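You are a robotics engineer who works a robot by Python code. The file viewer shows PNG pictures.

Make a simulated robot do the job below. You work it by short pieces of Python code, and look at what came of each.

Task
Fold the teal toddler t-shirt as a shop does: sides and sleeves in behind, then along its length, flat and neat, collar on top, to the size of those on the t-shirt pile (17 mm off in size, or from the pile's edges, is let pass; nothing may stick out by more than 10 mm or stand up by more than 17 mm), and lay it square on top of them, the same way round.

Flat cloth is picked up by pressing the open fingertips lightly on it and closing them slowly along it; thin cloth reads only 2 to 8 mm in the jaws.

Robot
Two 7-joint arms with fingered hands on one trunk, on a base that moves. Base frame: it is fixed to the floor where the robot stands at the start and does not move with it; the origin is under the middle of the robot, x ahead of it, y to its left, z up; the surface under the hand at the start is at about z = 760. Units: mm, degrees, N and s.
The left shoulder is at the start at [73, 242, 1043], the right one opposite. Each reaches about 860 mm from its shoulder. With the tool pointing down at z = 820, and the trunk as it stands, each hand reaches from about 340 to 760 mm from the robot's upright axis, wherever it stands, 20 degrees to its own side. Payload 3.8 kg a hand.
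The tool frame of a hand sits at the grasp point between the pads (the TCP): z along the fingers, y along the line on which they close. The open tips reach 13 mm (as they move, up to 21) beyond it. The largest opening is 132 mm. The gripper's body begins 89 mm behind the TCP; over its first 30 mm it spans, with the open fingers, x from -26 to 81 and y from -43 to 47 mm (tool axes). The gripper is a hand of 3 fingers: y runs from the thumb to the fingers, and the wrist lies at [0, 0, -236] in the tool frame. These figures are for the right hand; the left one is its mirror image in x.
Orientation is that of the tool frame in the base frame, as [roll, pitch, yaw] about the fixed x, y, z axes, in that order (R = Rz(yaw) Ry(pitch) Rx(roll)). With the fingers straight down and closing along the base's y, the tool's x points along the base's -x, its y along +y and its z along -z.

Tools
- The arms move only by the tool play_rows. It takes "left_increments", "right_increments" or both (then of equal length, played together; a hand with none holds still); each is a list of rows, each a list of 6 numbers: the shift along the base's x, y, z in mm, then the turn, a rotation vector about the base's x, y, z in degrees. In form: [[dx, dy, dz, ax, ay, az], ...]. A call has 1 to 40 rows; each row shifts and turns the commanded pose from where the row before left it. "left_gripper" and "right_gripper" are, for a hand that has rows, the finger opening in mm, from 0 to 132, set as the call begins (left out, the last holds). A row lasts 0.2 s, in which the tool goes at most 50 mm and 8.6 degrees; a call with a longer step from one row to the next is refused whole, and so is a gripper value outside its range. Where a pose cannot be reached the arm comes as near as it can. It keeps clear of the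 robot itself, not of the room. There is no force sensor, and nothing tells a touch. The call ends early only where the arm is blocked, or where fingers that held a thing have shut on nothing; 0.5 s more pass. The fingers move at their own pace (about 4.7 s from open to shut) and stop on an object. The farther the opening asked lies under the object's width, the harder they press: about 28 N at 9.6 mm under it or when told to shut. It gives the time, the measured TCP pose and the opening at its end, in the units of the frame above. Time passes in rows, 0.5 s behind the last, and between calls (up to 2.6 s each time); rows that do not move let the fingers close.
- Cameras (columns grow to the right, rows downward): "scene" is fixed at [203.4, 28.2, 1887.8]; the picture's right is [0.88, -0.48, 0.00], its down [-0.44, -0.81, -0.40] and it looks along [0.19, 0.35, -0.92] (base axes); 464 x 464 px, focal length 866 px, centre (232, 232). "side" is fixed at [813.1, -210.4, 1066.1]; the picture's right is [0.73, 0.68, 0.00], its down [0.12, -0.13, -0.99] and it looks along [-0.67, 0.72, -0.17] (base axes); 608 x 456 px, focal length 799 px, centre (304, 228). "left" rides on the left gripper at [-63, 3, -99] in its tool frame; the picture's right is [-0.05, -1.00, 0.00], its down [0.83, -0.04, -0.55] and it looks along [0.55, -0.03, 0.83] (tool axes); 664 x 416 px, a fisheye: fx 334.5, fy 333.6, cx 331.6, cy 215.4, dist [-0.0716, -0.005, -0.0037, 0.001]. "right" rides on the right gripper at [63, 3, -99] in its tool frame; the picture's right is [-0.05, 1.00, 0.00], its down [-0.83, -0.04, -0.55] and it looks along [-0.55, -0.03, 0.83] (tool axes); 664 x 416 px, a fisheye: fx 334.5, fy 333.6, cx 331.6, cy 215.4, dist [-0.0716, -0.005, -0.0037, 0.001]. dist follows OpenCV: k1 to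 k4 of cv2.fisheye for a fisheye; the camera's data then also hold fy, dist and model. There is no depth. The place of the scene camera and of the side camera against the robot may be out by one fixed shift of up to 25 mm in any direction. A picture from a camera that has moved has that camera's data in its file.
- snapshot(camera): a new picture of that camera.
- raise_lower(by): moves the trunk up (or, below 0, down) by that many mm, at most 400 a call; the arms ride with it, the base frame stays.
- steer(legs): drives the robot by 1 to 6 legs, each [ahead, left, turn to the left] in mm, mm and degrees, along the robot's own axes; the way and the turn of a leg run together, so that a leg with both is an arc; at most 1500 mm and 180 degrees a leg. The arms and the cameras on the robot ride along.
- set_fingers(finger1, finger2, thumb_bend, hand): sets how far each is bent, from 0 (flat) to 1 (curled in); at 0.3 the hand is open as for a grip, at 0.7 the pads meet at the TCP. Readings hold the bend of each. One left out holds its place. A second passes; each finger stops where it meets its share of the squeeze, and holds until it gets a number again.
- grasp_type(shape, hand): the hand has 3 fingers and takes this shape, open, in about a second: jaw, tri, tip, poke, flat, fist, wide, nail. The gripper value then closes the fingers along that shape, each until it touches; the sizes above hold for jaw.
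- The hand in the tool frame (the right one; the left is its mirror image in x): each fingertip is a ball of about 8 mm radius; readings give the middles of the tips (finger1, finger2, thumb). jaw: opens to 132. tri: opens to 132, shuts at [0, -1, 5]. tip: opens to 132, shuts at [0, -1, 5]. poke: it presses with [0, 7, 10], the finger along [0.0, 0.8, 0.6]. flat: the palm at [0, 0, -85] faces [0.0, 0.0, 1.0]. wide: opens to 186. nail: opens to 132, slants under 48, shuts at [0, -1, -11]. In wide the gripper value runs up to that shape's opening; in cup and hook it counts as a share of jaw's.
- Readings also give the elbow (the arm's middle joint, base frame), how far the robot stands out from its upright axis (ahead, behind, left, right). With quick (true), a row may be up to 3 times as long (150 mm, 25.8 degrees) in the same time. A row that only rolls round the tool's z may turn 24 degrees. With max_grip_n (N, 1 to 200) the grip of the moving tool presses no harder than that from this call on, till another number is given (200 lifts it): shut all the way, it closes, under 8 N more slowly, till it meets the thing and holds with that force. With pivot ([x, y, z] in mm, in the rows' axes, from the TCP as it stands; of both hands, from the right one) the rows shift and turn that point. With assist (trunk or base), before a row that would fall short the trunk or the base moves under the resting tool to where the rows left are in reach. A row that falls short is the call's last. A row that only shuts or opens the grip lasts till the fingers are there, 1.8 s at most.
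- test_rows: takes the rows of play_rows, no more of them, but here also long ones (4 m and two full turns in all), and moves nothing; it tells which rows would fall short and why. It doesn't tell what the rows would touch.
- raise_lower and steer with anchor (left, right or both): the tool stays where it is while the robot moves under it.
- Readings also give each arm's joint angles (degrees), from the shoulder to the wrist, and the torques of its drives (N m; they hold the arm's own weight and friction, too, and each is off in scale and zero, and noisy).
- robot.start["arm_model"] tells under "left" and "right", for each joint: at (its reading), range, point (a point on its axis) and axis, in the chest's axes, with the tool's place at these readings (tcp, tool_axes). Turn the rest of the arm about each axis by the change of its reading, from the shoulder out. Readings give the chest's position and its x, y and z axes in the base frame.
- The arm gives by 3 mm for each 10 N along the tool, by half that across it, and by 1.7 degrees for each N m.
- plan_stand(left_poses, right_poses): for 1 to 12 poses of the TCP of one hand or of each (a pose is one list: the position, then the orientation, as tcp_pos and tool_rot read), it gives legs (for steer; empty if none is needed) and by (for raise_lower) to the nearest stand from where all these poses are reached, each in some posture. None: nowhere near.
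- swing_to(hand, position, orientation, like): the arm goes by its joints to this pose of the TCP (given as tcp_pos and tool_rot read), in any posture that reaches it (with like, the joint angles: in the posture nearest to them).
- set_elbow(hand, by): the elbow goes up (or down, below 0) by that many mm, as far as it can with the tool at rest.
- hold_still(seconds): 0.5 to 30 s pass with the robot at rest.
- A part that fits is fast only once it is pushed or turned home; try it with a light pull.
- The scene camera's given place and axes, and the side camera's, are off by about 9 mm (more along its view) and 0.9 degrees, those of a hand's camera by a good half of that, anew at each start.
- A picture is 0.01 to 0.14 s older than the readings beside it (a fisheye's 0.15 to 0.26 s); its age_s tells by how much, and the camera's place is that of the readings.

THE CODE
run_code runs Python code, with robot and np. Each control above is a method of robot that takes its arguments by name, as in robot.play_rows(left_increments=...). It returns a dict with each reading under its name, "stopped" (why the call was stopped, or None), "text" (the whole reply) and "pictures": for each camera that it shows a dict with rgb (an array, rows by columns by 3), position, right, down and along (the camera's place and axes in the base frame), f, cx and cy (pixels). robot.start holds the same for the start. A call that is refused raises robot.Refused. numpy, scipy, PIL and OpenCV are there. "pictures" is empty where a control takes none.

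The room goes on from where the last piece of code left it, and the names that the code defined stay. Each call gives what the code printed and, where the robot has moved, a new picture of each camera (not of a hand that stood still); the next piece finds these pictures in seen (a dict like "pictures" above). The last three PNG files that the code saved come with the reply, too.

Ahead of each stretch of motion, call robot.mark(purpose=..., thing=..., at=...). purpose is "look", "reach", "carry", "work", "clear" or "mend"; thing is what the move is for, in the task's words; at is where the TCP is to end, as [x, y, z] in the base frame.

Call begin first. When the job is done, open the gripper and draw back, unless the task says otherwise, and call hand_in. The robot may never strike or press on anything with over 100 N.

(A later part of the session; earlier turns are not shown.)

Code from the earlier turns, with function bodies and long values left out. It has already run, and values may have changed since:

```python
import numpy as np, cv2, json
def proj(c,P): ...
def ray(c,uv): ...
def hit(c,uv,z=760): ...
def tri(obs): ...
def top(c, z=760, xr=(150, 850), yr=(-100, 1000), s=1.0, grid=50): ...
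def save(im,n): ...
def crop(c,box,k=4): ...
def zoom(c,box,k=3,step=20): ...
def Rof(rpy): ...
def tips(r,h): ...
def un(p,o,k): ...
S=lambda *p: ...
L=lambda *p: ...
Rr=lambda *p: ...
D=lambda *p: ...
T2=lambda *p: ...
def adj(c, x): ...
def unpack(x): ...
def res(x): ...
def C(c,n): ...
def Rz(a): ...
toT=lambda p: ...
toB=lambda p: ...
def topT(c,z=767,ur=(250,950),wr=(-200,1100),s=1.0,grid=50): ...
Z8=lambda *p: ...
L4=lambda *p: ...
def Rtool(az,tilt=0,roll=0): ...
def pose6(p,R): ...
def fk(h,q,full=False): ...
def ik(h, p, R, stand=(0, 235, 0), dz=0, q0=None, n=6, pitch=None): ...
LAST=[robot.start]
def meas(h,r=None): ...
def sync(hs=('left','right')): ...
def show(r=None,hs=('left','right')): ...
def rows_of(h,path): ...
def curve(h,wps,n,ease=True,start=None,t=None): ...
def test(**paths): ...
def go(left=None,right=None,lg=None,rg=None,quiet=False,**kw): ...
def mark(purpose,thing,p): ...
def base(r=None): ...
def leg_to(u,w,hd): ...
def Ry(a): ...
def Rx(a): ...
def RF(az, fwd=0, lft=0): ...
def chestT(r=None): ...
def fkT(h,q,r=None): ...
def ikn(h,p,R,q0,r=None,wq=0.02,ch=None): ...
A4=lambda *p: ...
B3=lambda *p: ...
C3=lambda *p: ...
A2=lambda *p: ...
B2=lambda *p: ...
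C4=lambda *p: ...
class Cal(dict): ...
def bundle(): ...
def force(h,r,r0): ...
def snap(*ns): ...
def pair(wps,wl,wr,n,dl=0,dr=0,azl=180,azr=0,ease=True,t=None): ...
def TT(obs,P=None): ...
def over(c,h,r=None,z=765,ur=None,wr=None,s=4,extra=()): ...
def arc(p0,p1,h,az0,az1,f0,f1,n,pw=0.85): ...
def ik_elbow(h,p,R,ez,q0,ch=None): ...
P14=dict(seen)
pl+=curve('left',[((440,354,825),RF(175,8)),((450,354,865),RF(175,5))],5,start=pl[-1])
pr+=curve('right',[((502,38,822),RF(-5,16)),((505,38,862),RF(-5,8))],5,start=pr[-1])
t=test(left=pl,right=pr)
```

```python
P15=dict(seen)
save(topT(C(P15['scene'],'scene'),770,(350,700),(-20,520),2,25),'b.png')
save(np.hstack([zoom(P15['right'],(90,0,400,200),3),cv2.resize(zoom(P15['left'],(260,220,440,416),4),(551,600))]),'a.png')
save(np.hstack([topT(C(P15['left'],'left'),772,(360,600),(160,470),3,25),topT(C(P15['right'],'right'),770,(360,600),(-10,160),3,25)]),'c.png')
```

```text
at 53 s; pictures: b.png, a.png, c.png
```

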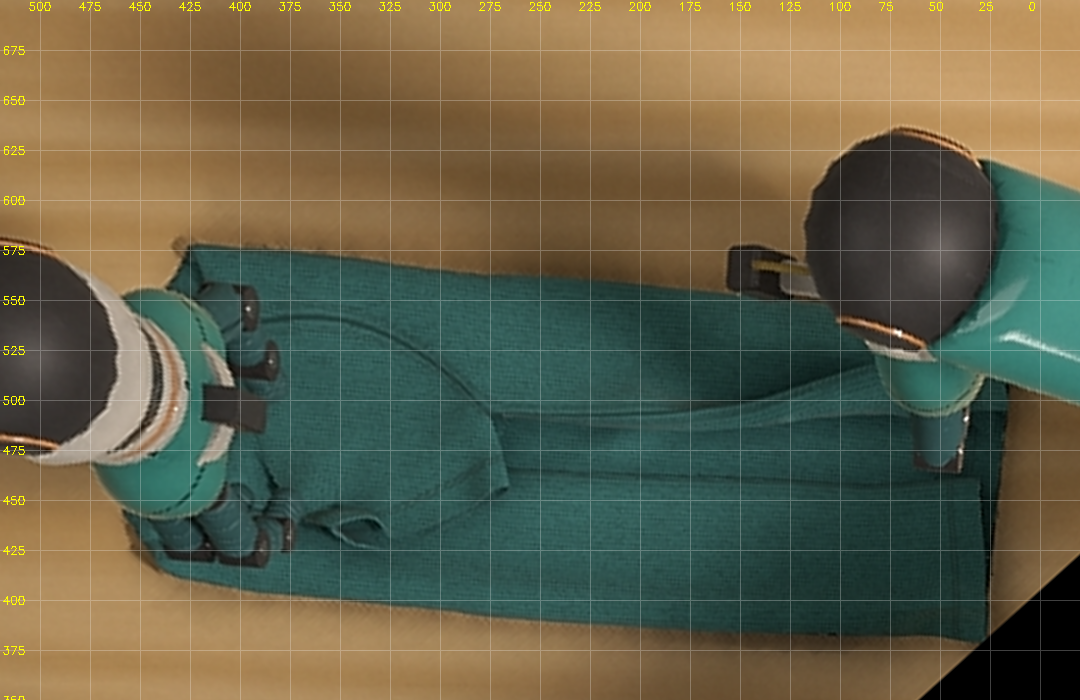

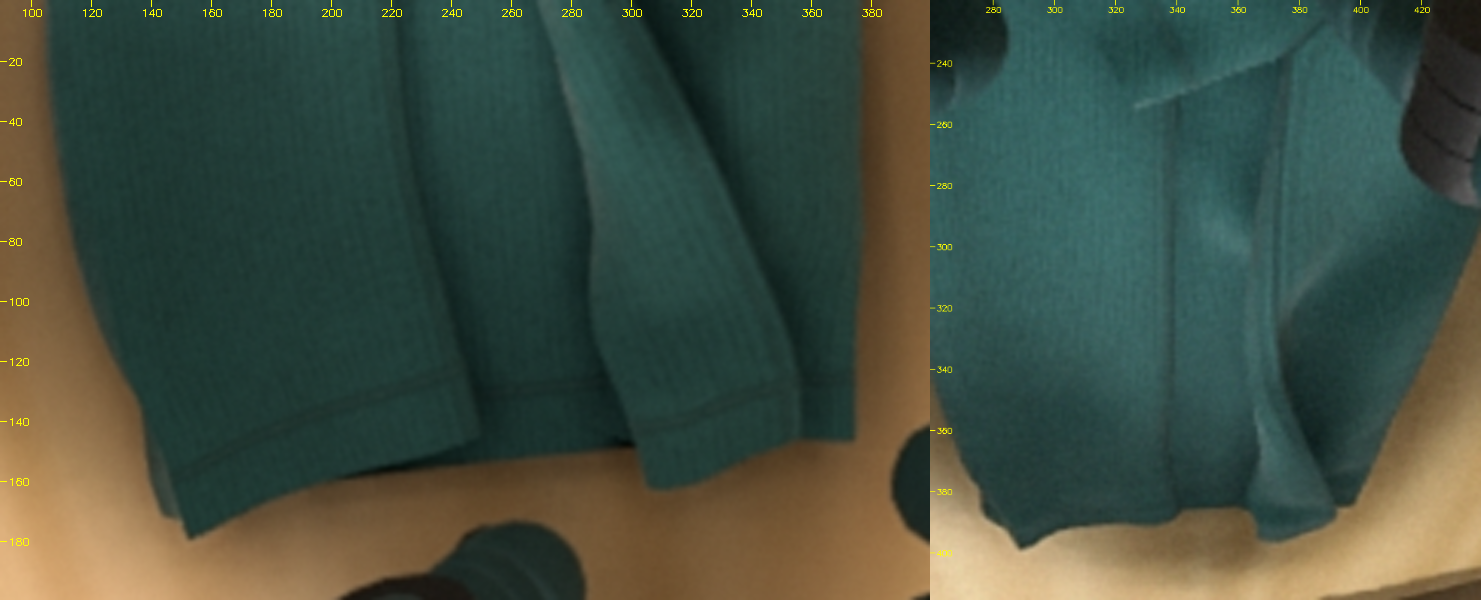

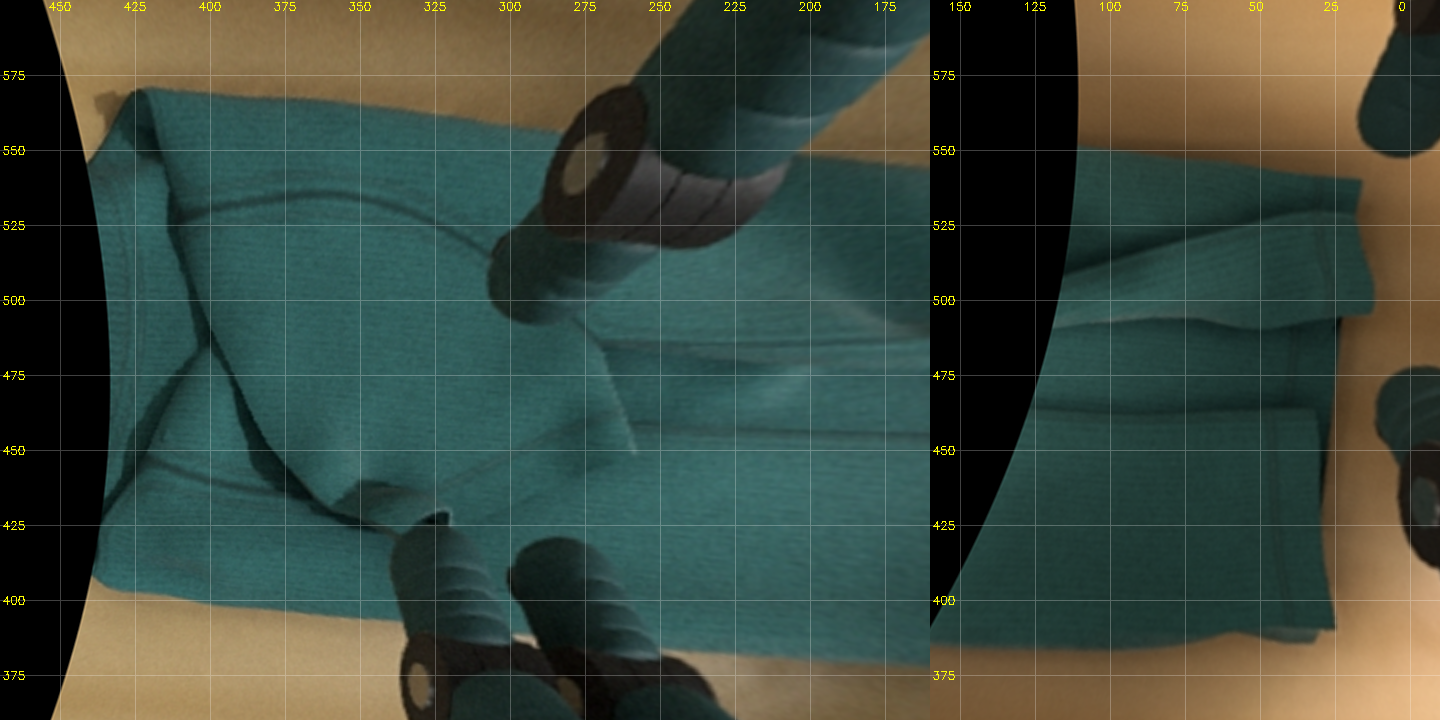

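```python
for nm,o in {'curl apex':{'right':(305,162),'left':(367,396)},'curl edge':{'right':(356,146),'left':(391,387)},'fold2':{'right':(374,146),'left':(398,383)},'flap1':{'right':(249,145),'left':(339,388)},'fold1':{'right':(153,178),'left':(289,398)}}.items(): print(nm,TT(o,P15))
save(zoom(P15['left'],(220,0,520,270),4),'a.png')
save(zoom(P15['scene'],(70,160,250,330),6),'b.png')
save(zoom(P15['side'],(240,330,530,456),4),'c.png')
```

```text
curl apex (array([491.3,  16.8, 779.9]), array([7. , 3.2]))
curl edge (array([523.9,  19.1, 773.1]), array([6.6, 3.1]))
fold2 (array([535.8,  14.7, 766.8]), array([7.4, 3.6]))
flap1 (array([457.5,  30.2, 768.1]), array([8.4, 4.1]))
fold1 (array([391.1,  27.2, 776.7]), array([4.7, 2.5]))
at 53 s; pictures: a.png, b.png, c.png
```

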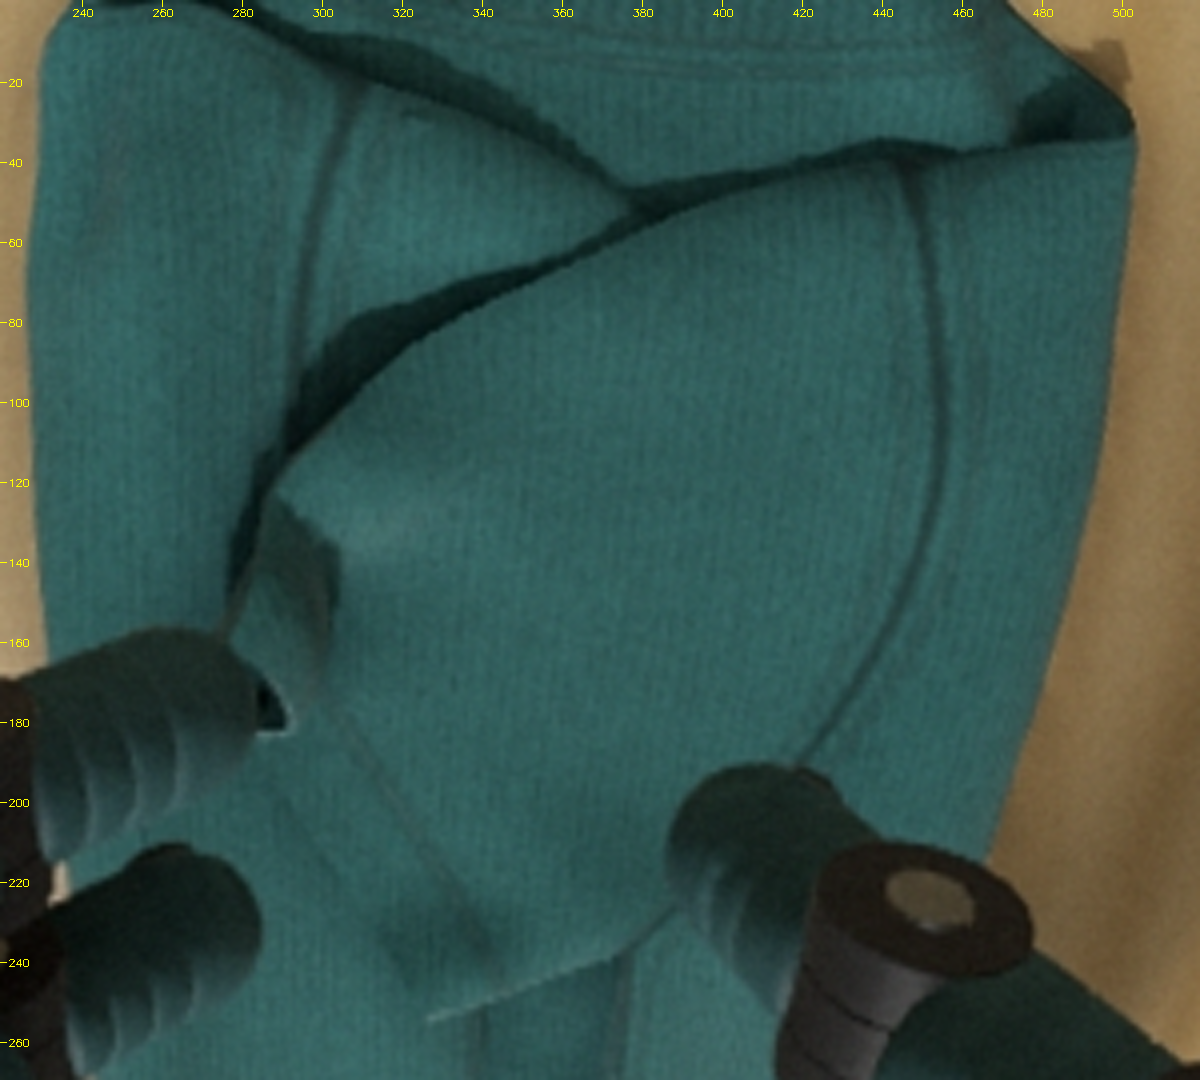

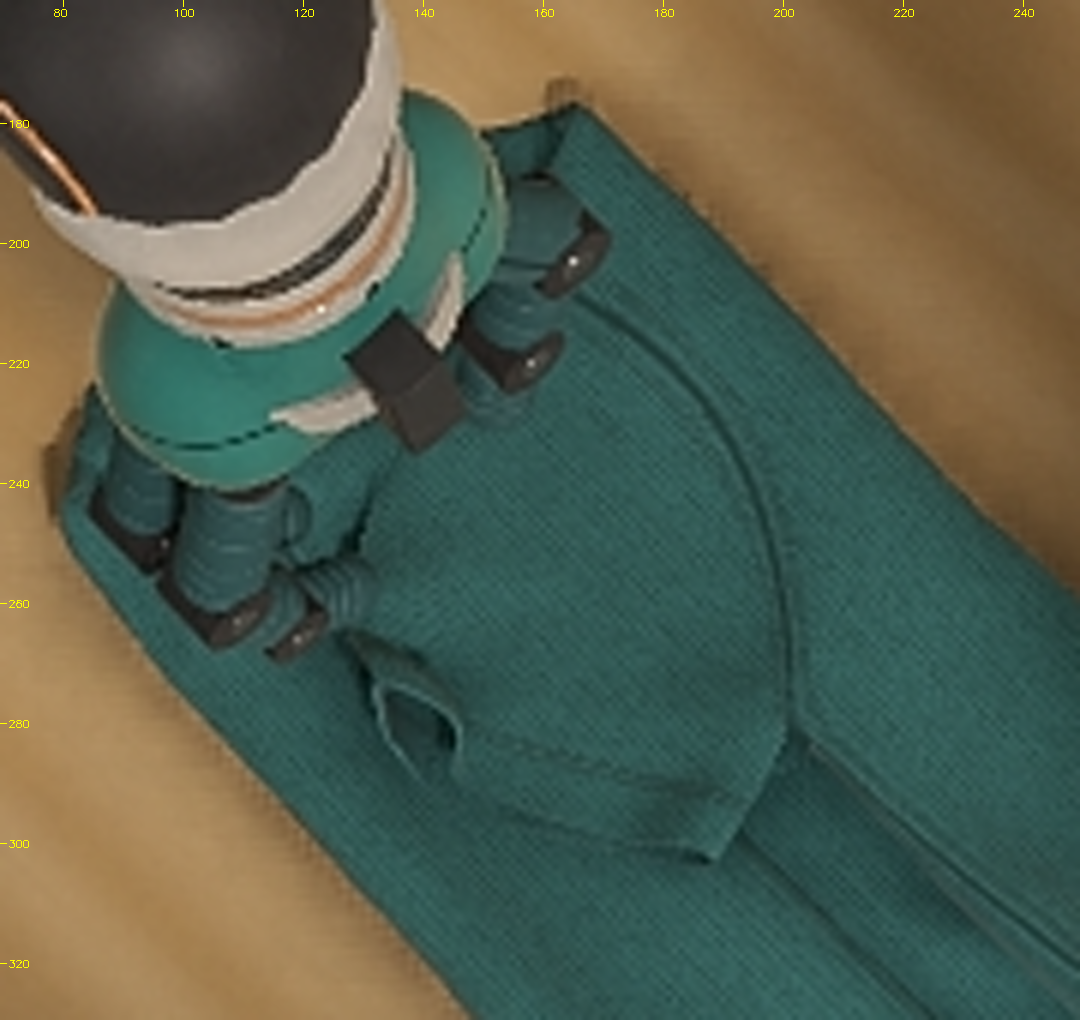

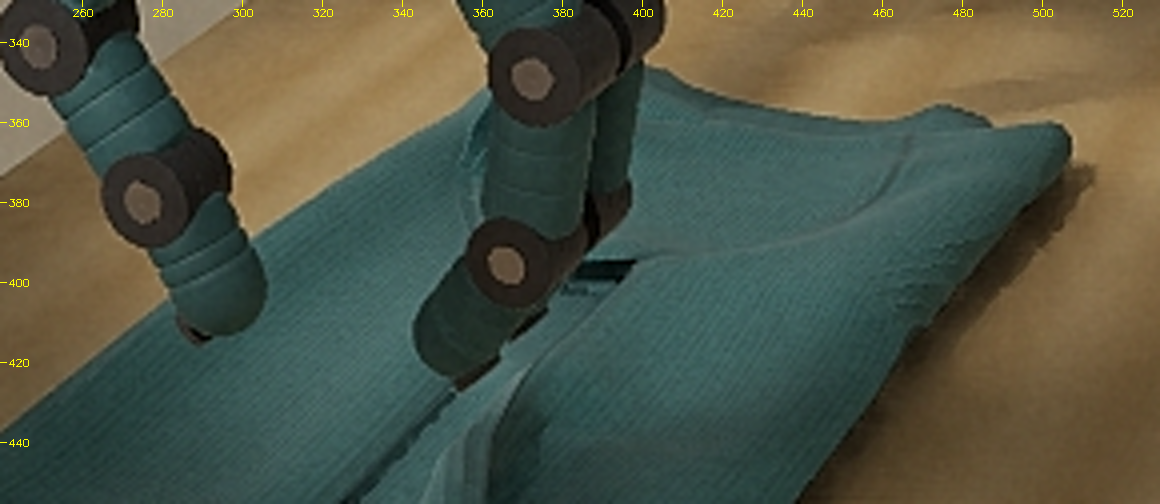

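```python
mark('work','teal toddler t-shirt',(418,345,790))
pl=curve('left',[((474,343,815),RF(175,2)),((472,343,791),RF(175))],8); pr=curve('right',[((545,44,812),RF(-5,3)),((548,44,781),RF(-5))],8)
pl2=curve('left',[((418,346,790),RF(175))],10,start=pl[-1]); pr2=curve('right',[((468,48,780.5),RF(-5))],10,start=pr[-1])
t=test(left=pl+pl2,right=pr+pr2)
if 'fall short' not in t['text']:
    r=go(pl+pl2,pr+pr2,0,0); print(toT(r['left_elbow']),toT(r['right_elbow']))
```

```text
every row is in reach
left fingertips at the last pose, as now bent (base frame): [[246.0, 473.0, 785.0], [253.0, 450.0, 785.0], [301.0, 475.0, 786.0]]
right fingertips at the last pose, as now bent (base frame): [[446.0, 223.0, 775.0], [452.0, 200.0, 775.0], [398.0, 198.0, 776.0]]
t 56.7 stopped None
  left [418.  345.9 790. ] err [ 0.  -0.1 -0. ] [ 0.1 -0.2  0.4] w 0.0 q [91.0, 56.0, -60.0, 134.0, -98.0, 98.0, 91.0] tips [[-12.3, -0.7, 2.6], [12.3, 1.0, 2.8], [0.4, -0.2, 0.1]]
  right [467.7  47.5 780.5] err [-0.3 -0.5 -0. ] [ 0.2 -0.1 -0.1] w 0.0 q [79.0, 67.0, -48.0, 128.0, 80.0, -97.0, 80.0] tips [[12.1, 1.2, 3.0], [-12.2, 1.0, 3.1], [-0.1, -0.2, 0.9]]
[416.86812696 642.14902844 992.1       ] [ 364.30642324 -232.62940482  982.9       ]
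at 57 s; pictures: scene, right, left, side
```

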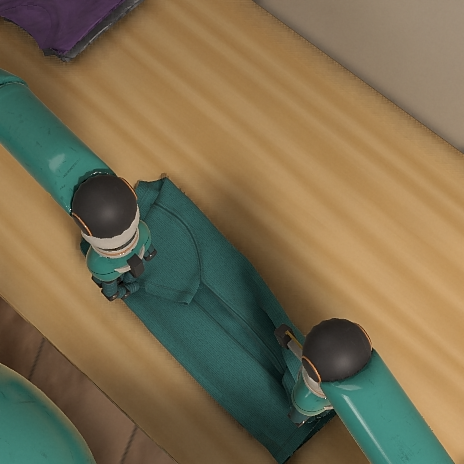

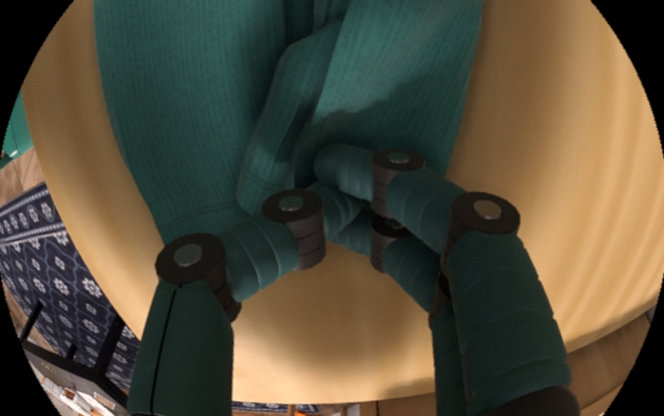

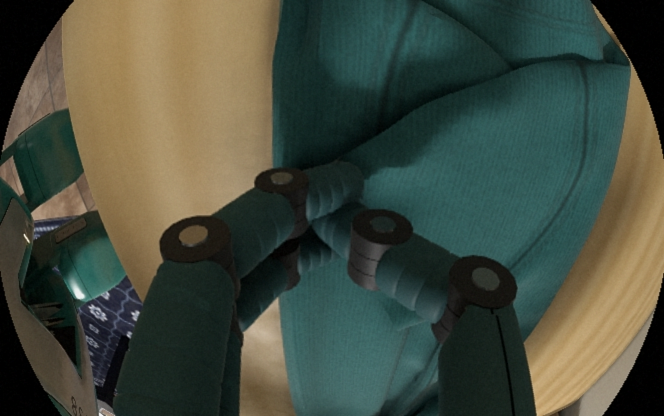

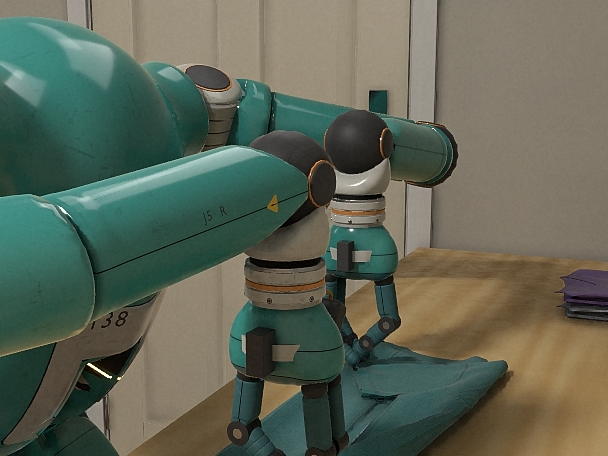

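```python
P16=dict(seen)
save(topT(C(P16['scene'],'scene'),770,(350,700),(-20,520),2,25),'b.png')
save(zoom(P16['right'],(80,0,520,300),3),'a.png')
save(np.hstack([topT(C(P16['left'],'left'),772,(360,600),(160,470),3,25),topT(C(P16['right'],'right'),768,(360,600),(-10,160),3,25)]),'c.png')
```

```text
at 57 s; pictures: b.png, a.png, c.png
```

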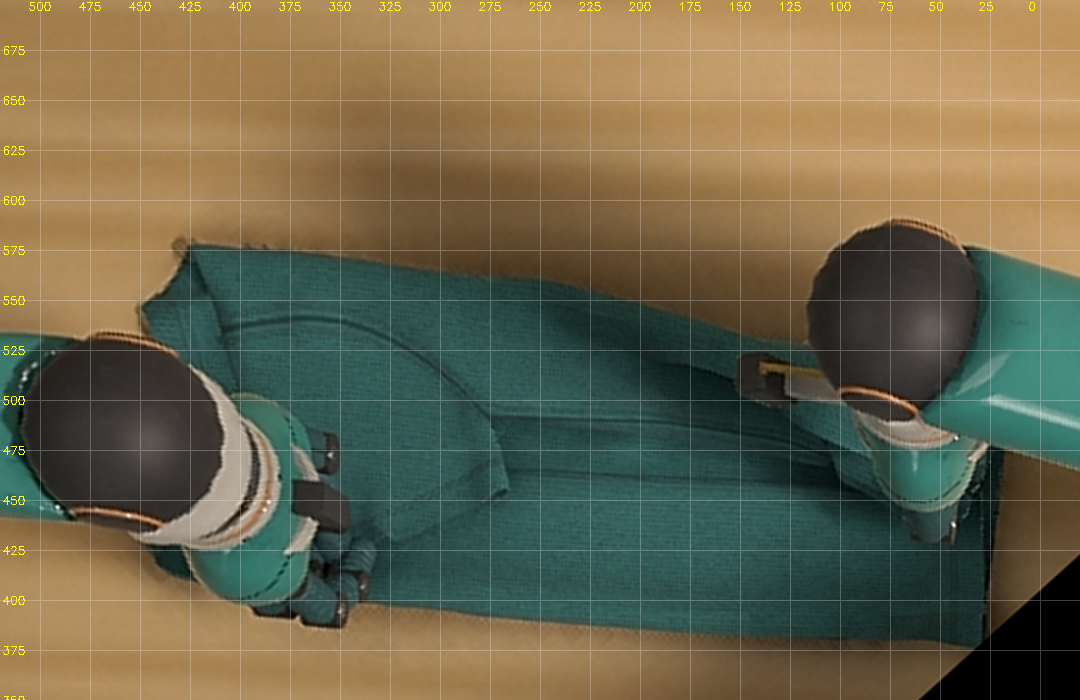

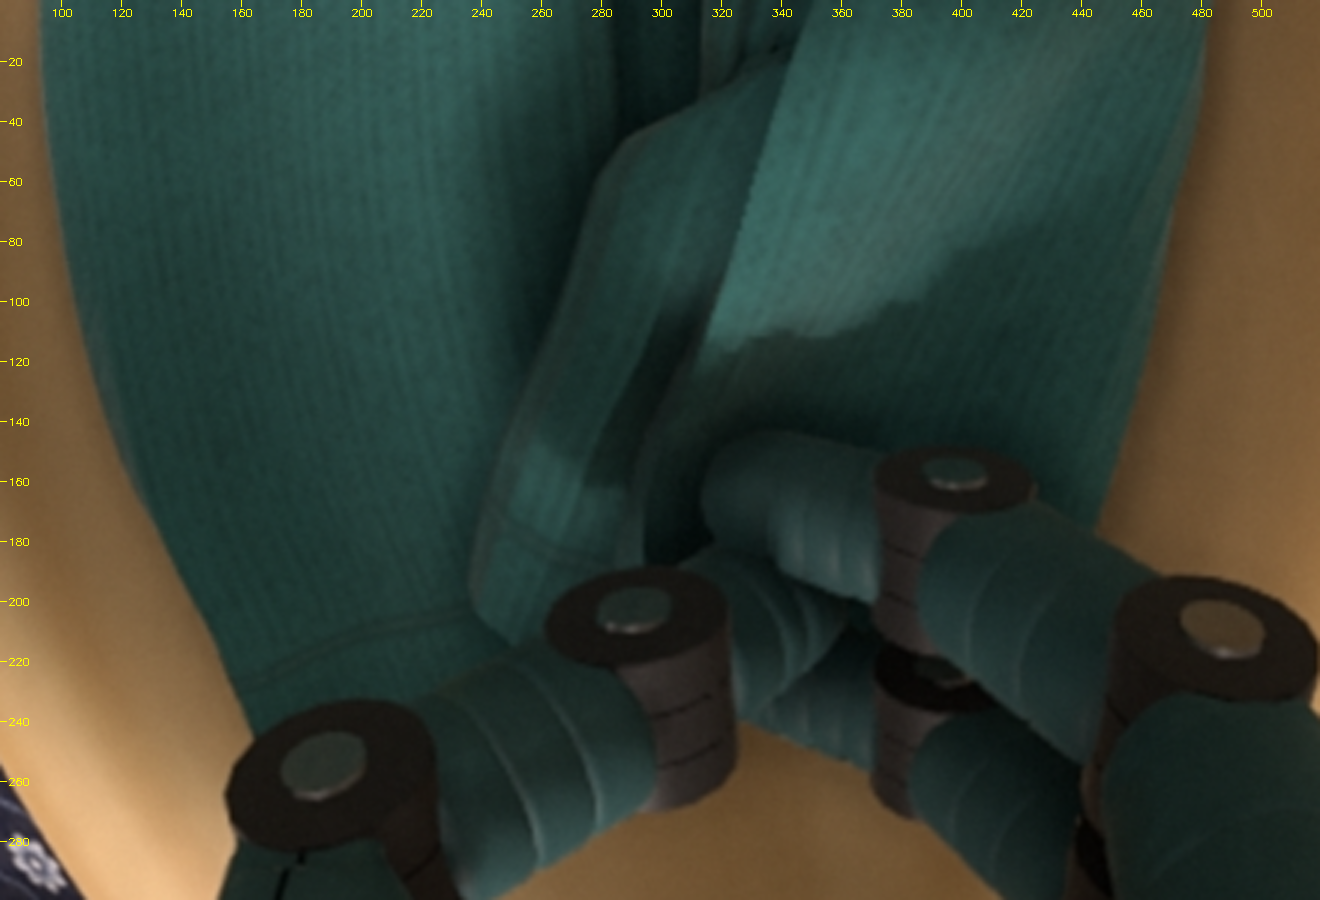

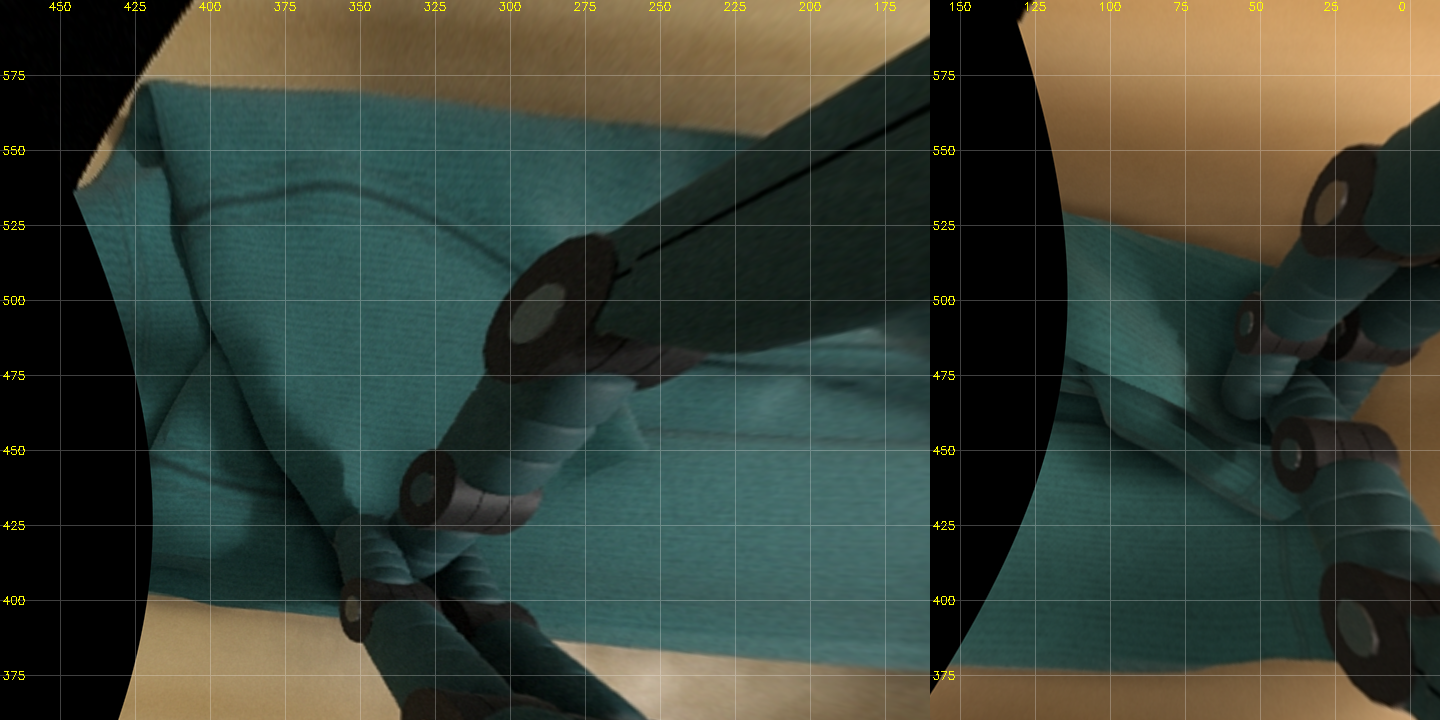

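```python
mark('mend','teal toddler t-shirt',(544,44,779))
pr=curve('right',[((474,48,778.5),RF(-5)),((544,44,778),RF(-5))],12)
pl=curve('left',[((418,346,781),RF(175))],3)+[(np.array([418,346,781.]),RF(175))]*2
pl+=curve('left',[((420,346,815),RF(175)),((440,340,870),RF(175,3))],7,start=pl[-1])
r=go(pl,pr); print(toT(r['left_elbow']),toT(r['right_elbow']))
```

```text
t 59.6 stopped None
  left [440.  339.5 870.9] err [ 0.  -0.5  0.9] [-0.2  0.1  0.2] w 0.0 q [104.0, 59.0, -58.0, 131.0, -87.0, 99.0, 91.0] tips [[-12.3, 1.9, 4.1], [11.6, 4.7, 4.0], [0.0, -3.8, 1.1]]
  right [544.4  43.5 778.2] err [ 0.4 -0.5  0.2] [-0.  -0.1 -0.1] w 0.0 q [83.0, 62.0, -49.0, 111.0, 79.0, -98.0, 69.0] tips [[12.1, 1.2, 3.0], [-12.2, 1.0, 3.1], [-0.1, -0.2, 0.9]]
[ 428.84402671  634.70404186 1057.        ] [ 385.97151026 -208.48310067  980.9       ]
at 60 s; pictures: scene, right, left, side
```

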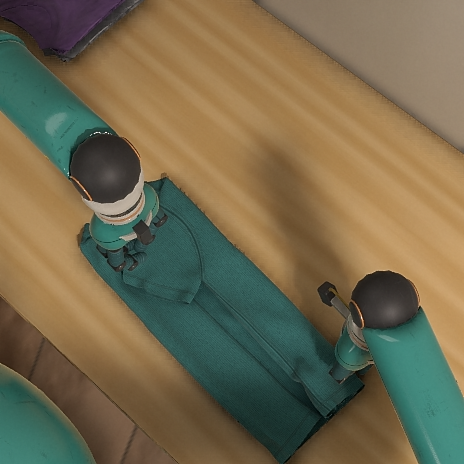

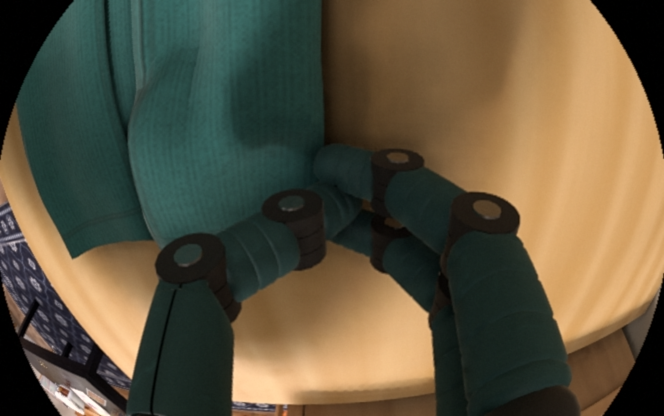

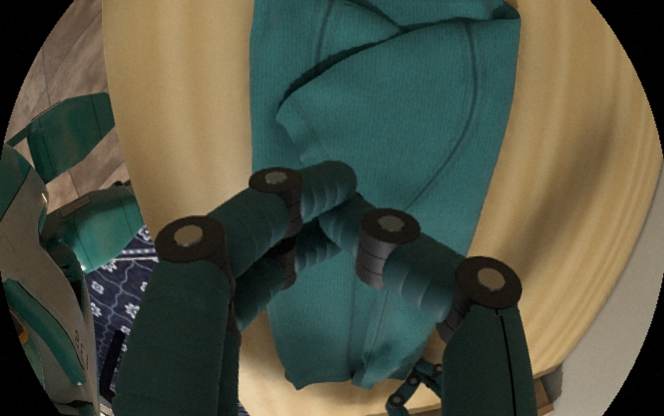

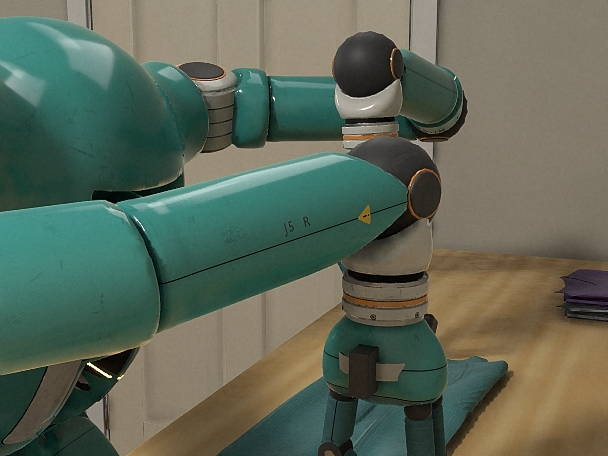

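```python
P17=dict(seen)
save(topT(C(P17['scene'],'scene'),770,(350,620),(-20,470),2.6,25),'b.png')
save(np.hstack([zoom(P17['right'],(10,0,350,270),3),cv2.resize(zoom(P17['left'],(260,260,460,416),5),(1038,810))]),'a.png')
save(zoom(P17['scene'],(230,290,380,464),6),'c.png')
```

```text
at 60 s; pictures: b.png, c.png
```

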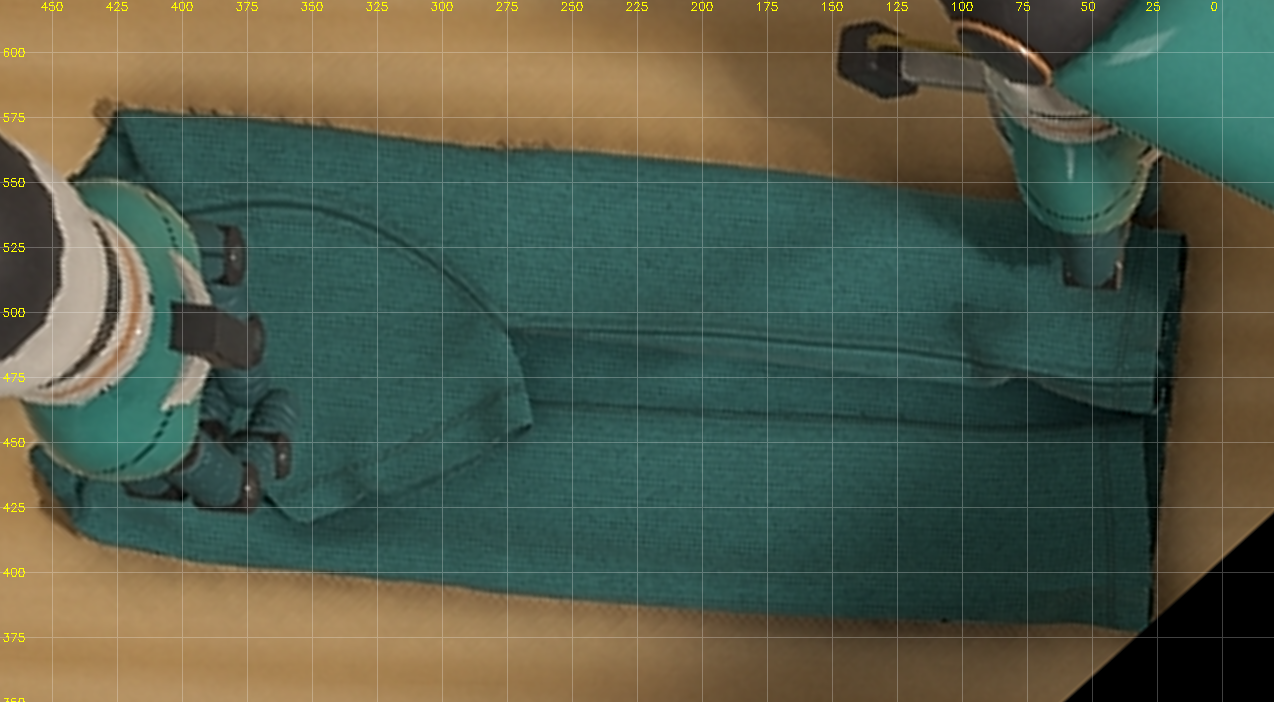

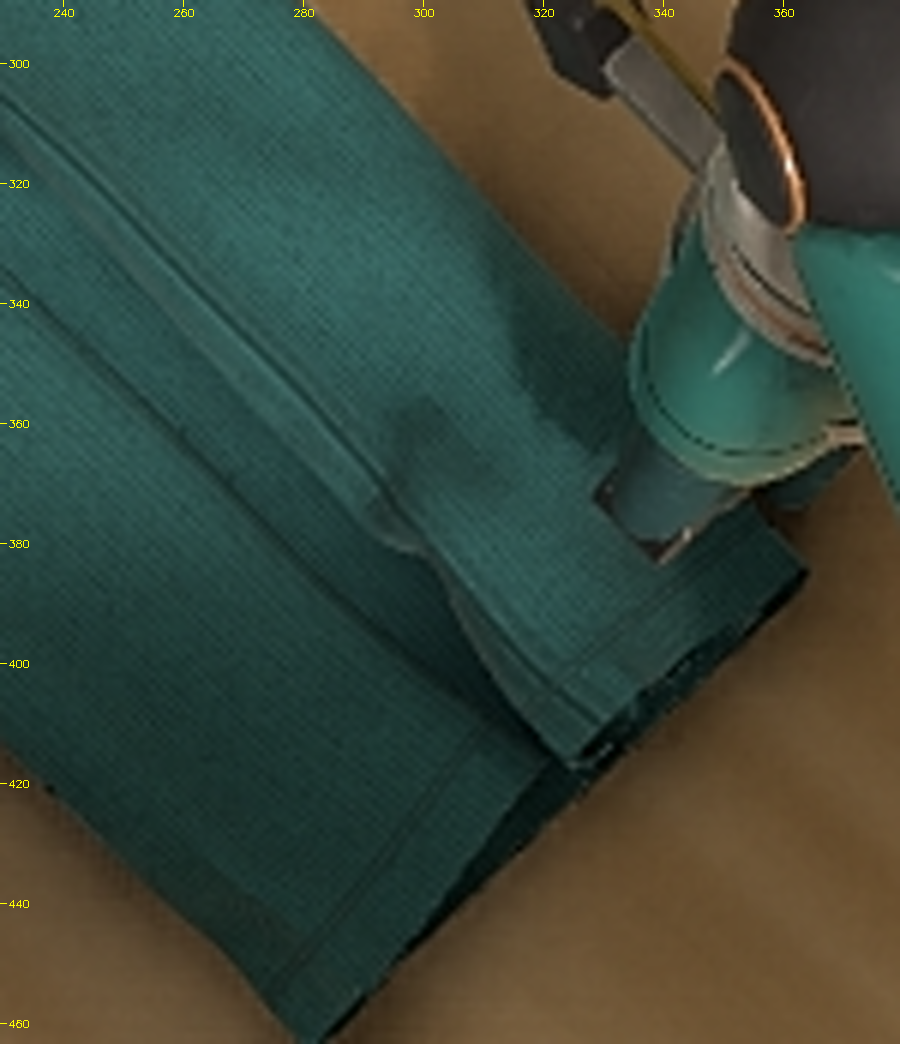

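```python
save(zoom(P17['right'],(10,0,350,270),3),'a.png'); save(zoom(P17['left'],(260,280,460,416),5),'b.png')
for nm,o in {'flap2 corner':{'scene':(326,417),'left':(362,388)},'fold1':{'right':(73,256),'left':(297,389),'scene':(282,463)}}.items(): print(nm,TT(o,P17))
```

```text
flap2 corner (array([463.4,  24.3, 780.9]), array([2.4, 2.5]))
fold1 (array([383.3,  26. , 776.2]), array([3.7, 3.1, 4.4]))
at 60 s; pictures: a.png, b.png
```

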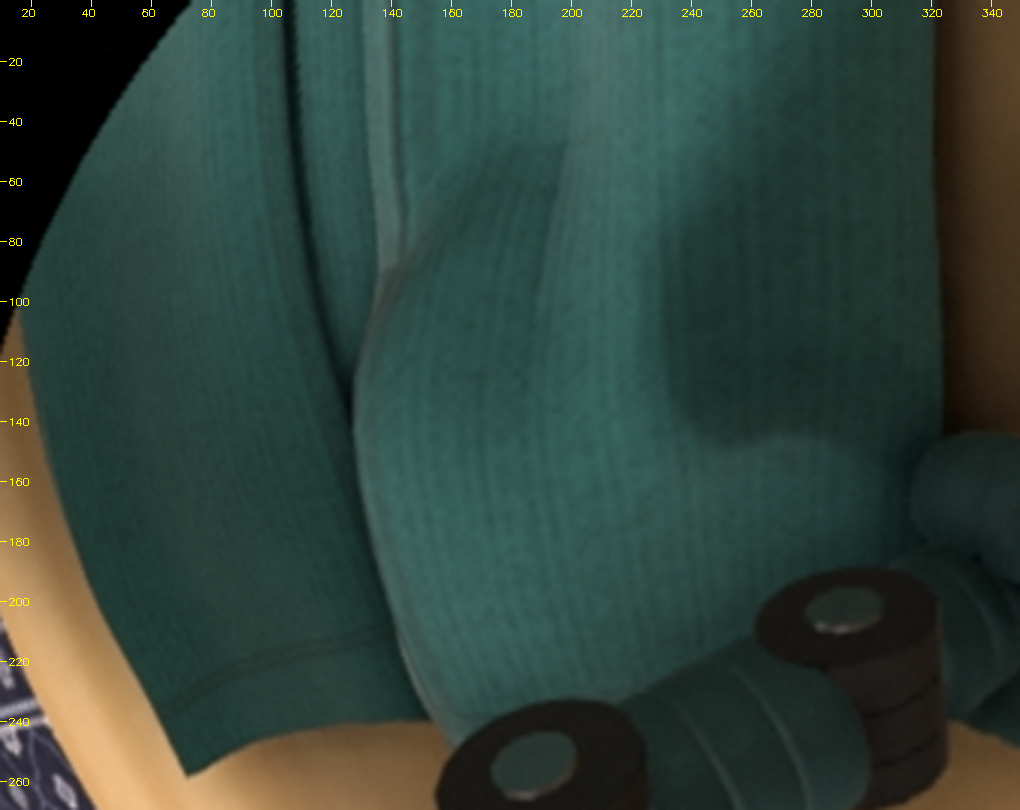

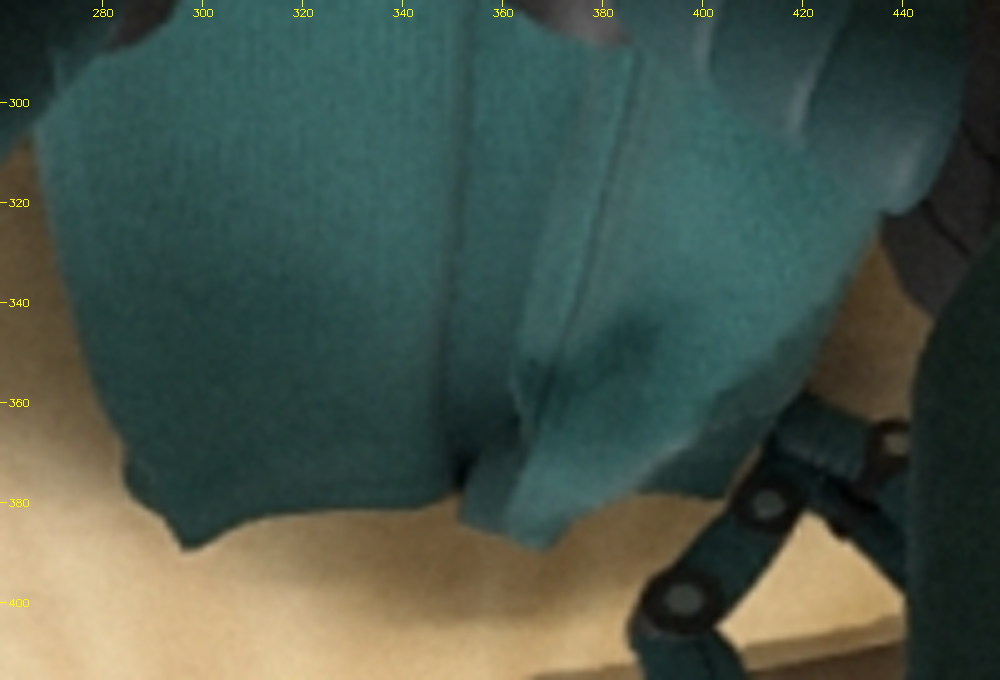

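```python
mark('work','teal toddler t-shirt',(504,46,778))
pr=curve('right',[((546,44,800),RF(-5)),((515,46,812),RF(-5)),((484,48,800),RF(-5)),((482,48,778),RF(-5))],10)
pr+=curve('right',[((504,46,778),RF(-5))],5,start=pr[-1])
pr+=curve('right',[((504,46,810),RF(-5)),((490,70,860),RF(10))],6,start=pr[-1])
t=test(right=pr)
if 'fall short' not in t['text']:
    r=go(None,pr); print(toT(r['right_elbow']))
```

```text
every row is in reach
right fingertips at the last pose, as now bent (base frame): [[432.0, 244.0, 857.0], [444.0, 224.0, 857.0], [437.0, 234.0, 859.0]]
t 64.3 stopped None
  left [440.2 339.4 870.7] err [ 0.2 -0.6  0.7] [-0.2  0.   0.3] w 0.0 q [104.0, 59.0, -58.0, 131.0, -87.0, 99.0, 91.0] tips [[-12.5, 1.0, 3.2], [11.5, 1.9, 2.9], [-0.3, -1.3, -0.6]]
  right [490.7  69.8 860.2] err [ 0.7 -0.2  0.2] [-0.1 -0.2  0. ] w 0.0 q [96.0, 67.0, -52.0, 123.0, 93.0, -100.0, 67.0] tips [[12.7, 2.9, 4.8], [-11.3, 4.0, 5.3], [0.3, -1.9, -0.1]]
[ 396.51437651 -208.17009686 1042.2       ]
at 64 s; pictures: scene, right, side
```

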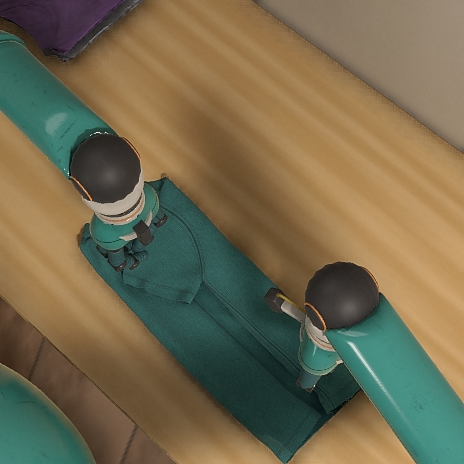

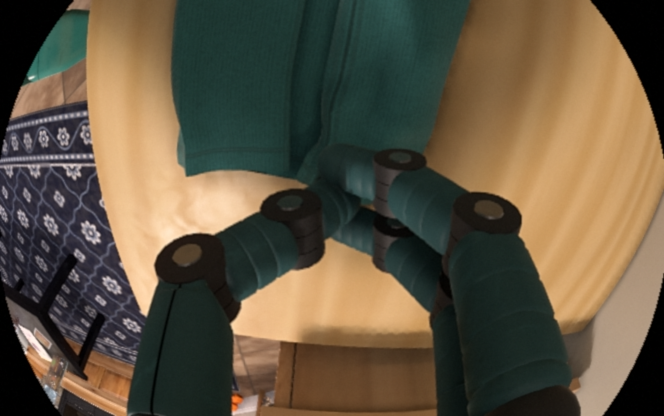

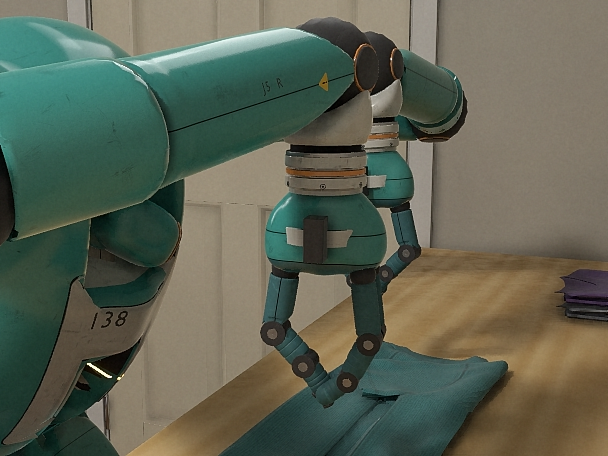

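```python
P18=dict(seen)
save(topT(C(P18['scene'],'scene'),770,(350,620),(-20,470),2.6,25),'b.png')
save(topT(C(P18['right'],'right'),768,(360,600),(-10,200),4,25),'a.png')
ch0=chestT(); print(ch0[0],base())
def chest_at(u,w,dz=0):
    b=base(); return (ch0[0]+[u-b[0],w-b[1],dz],ch0[1])
def ikpath(h,ps,ch,q=None):
    q=np.array(q if q is not None else LAST[0][h+'_joint angles'],float); cp,Rc=ch
    for p,R in ps:
        e,q=ikn(h,p,R,q,ch=ch); print('  ',h,np.round(p),round(e,1),q.round(0),(cp+Rc@fk(h,q,True)[3][3]).round(0))
    return q
ch=chest_at(-20,260)
print('slide')
ql=ikpath('left',[((484,355,790),RF(176)),((572,345,790),RF(133)),((607,280,790),RF(90))],ch)
qr=ikpath('right',[((466,115,850),RF(90)),((466,115,785),RF(176)),((395,170,785),RF(133)),((367,280,785),RF(90))],ch)
ch=chest_at(-200,280)
print('hem clamp, fold')
for h,q,w in(('left',ql,335),('right',qr,225)):
    ikpath(h,[((330,w,860),RF(170,30)),((270,w,765),RF(180,65)),((230,w,860),RF(180,50)),((270,w,985),RF(180,25)),((400,w,900),RF(180,5)),((470,w,795),RF(180,0)),((270,w,775),RF(180,65))],ch,q)
ch=chest_at(130,765)
print('pile')
for h,q,w in(('left',ql,820),('right',qr,710)):
    ikpath(h,[((560,w,1030),RF(180,20)),((700,w,930),RF(180,5)),((800,w,830),RF(180,0))],ch,[100,60,-58,100,-95,95,70] if h=='left' else [100,60,-58,100,90,-95,-110])
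print(robot.plan_stand(left_poses=[pose6((805,820,830),RF(180))],right_poses=[pose6((805,710,830),RF(180))])['text'])
```

```text
[ 103.20752977  235.60996541 1055.3       ] [ 58.99430627 234.88825392   0.        ]
slide
   left [484 355 790] 0.0 [100.  51. -66. 102. -97.  92.  68.] [ 363.  628. 1017.]
   left [572 345 790] 0.0 [105.  42. -68.  76. -96.  91.   9.] [ 383.  576. 1025.]
   left [607 280 790] 0.0 [111.  28. -70.  54. -96.  90. -40.] [ 394.  489. 1032.]
   right [466 115 850] 0.0 [  99.   60.  -56.  109.   89. -100.  -19.] [ 341. -152. 1036.]
   right [466 115 785] 0.0 [  95.   60.  -63.  109.   83.  -92. -106.] [ 337. -155. 1015.]
   right [395 170 785] 0.0 [ 94.  53. -62. 121.  81. -96. -46.] [ 351. -125.  994.]
   right [367 280 785] 0.0 [  98.   32.  -63.  113.   77. -102.    8.] [380. -14. 968.]
hem clamp, fold
   left [330 335 860] 0.0 [  91.   40.  -47.  118. -133.  110.   68.] [183. 611. 954.]
   left [270 335 765] 0.0 [ 120.   27. -123.  131. -162.  108.  147.] [ 215.  502. 1056.]
   left [230 335 860] 7.1 [ 168.   19. -133.  142. -129.   64.  166.] [ 101.  409. 1295.]
   left [270 335 985] 0.0 [ 165.   56. -112.  121.  -79.   65.   91.] [  99.  607. 1300.]
   left [400 335 900] 0.0 [ 140.   43. -107.   76.  -64.   73.   55.] [ 186.  556. 1192.]
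   left [470 335 795] 0.0 [ 124.   25. -105.   37.  -62.   78.   34.] [ 212.  478. 1082.]
   left [270 335 775] 0.0 [ 120.   29. -122.  132. -162.  108.  145.] [ 215.  509. 1058.]
   right [330 225 860] 0.0 [113.  52. -75. 119.  62. -89. -77.] [ 192.  -73. 1077.]
   right [270 225 765] 0.0 [ 101.   36. -107.  131.    3. -112.  -56.] [198. -14. 974.]
   right [230 225 860] 13.1 [ 112.   41.  -85.  142.   40. -113.  -59.] [ 209.  -17. 1050.]
   right [270 225 985] 0.0 [ 119.   51.  -55.  121.   82. -107.  -87.] [ 192.  -61. 1116.]
   right [400 225 900] 0.0 [ 113.   40.  -60.   76.   83. -101. -121.] [ 210.  -12. 1069.]
   right [470 225 795] 0.0 [ 112.   24.  -65.   37.   79.  -91. -144.] [ 213.   73. 1032.]
   right [270 225 775] 0.0 [  80.   39.  -85.  133.  -12. -111.  -81.] [147. -60. 887.]
pile
   left [ 560  820 1030] 0.0 [126.  51. -53. 119. -84. 110.  96.] [ 515. 1101. 1156.]
   left [700 820 930] 0.0 [117.  44. -62.  83. -92. 102.  65.] [ 535. 1072. 1093.]
   left [800 820 830] 0.0 [116.  25. -68.  37. -97.  93.  37.] [ 544.  974. 1055.]
   right [ 560  710 1030] 0.0 [ 127.   52.  -54.  119.   96. -109.  -84.] [ 513.  428. 1158.]
   right [700 710 930] 0.0 [ 117.   44.  -63.   83.   89. -101. -115.] [ 535.  458. 1095.]
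   right [800 710 830] 0.0 [ 116.   26.  -68.   38.   84.  -93. -143.] [ 544.  556. 1056.]
legs: [[150.0, 525.0, 0.0]]
by: 0.0
at 64 s; pictures: scene, side, b.png, a.png
```

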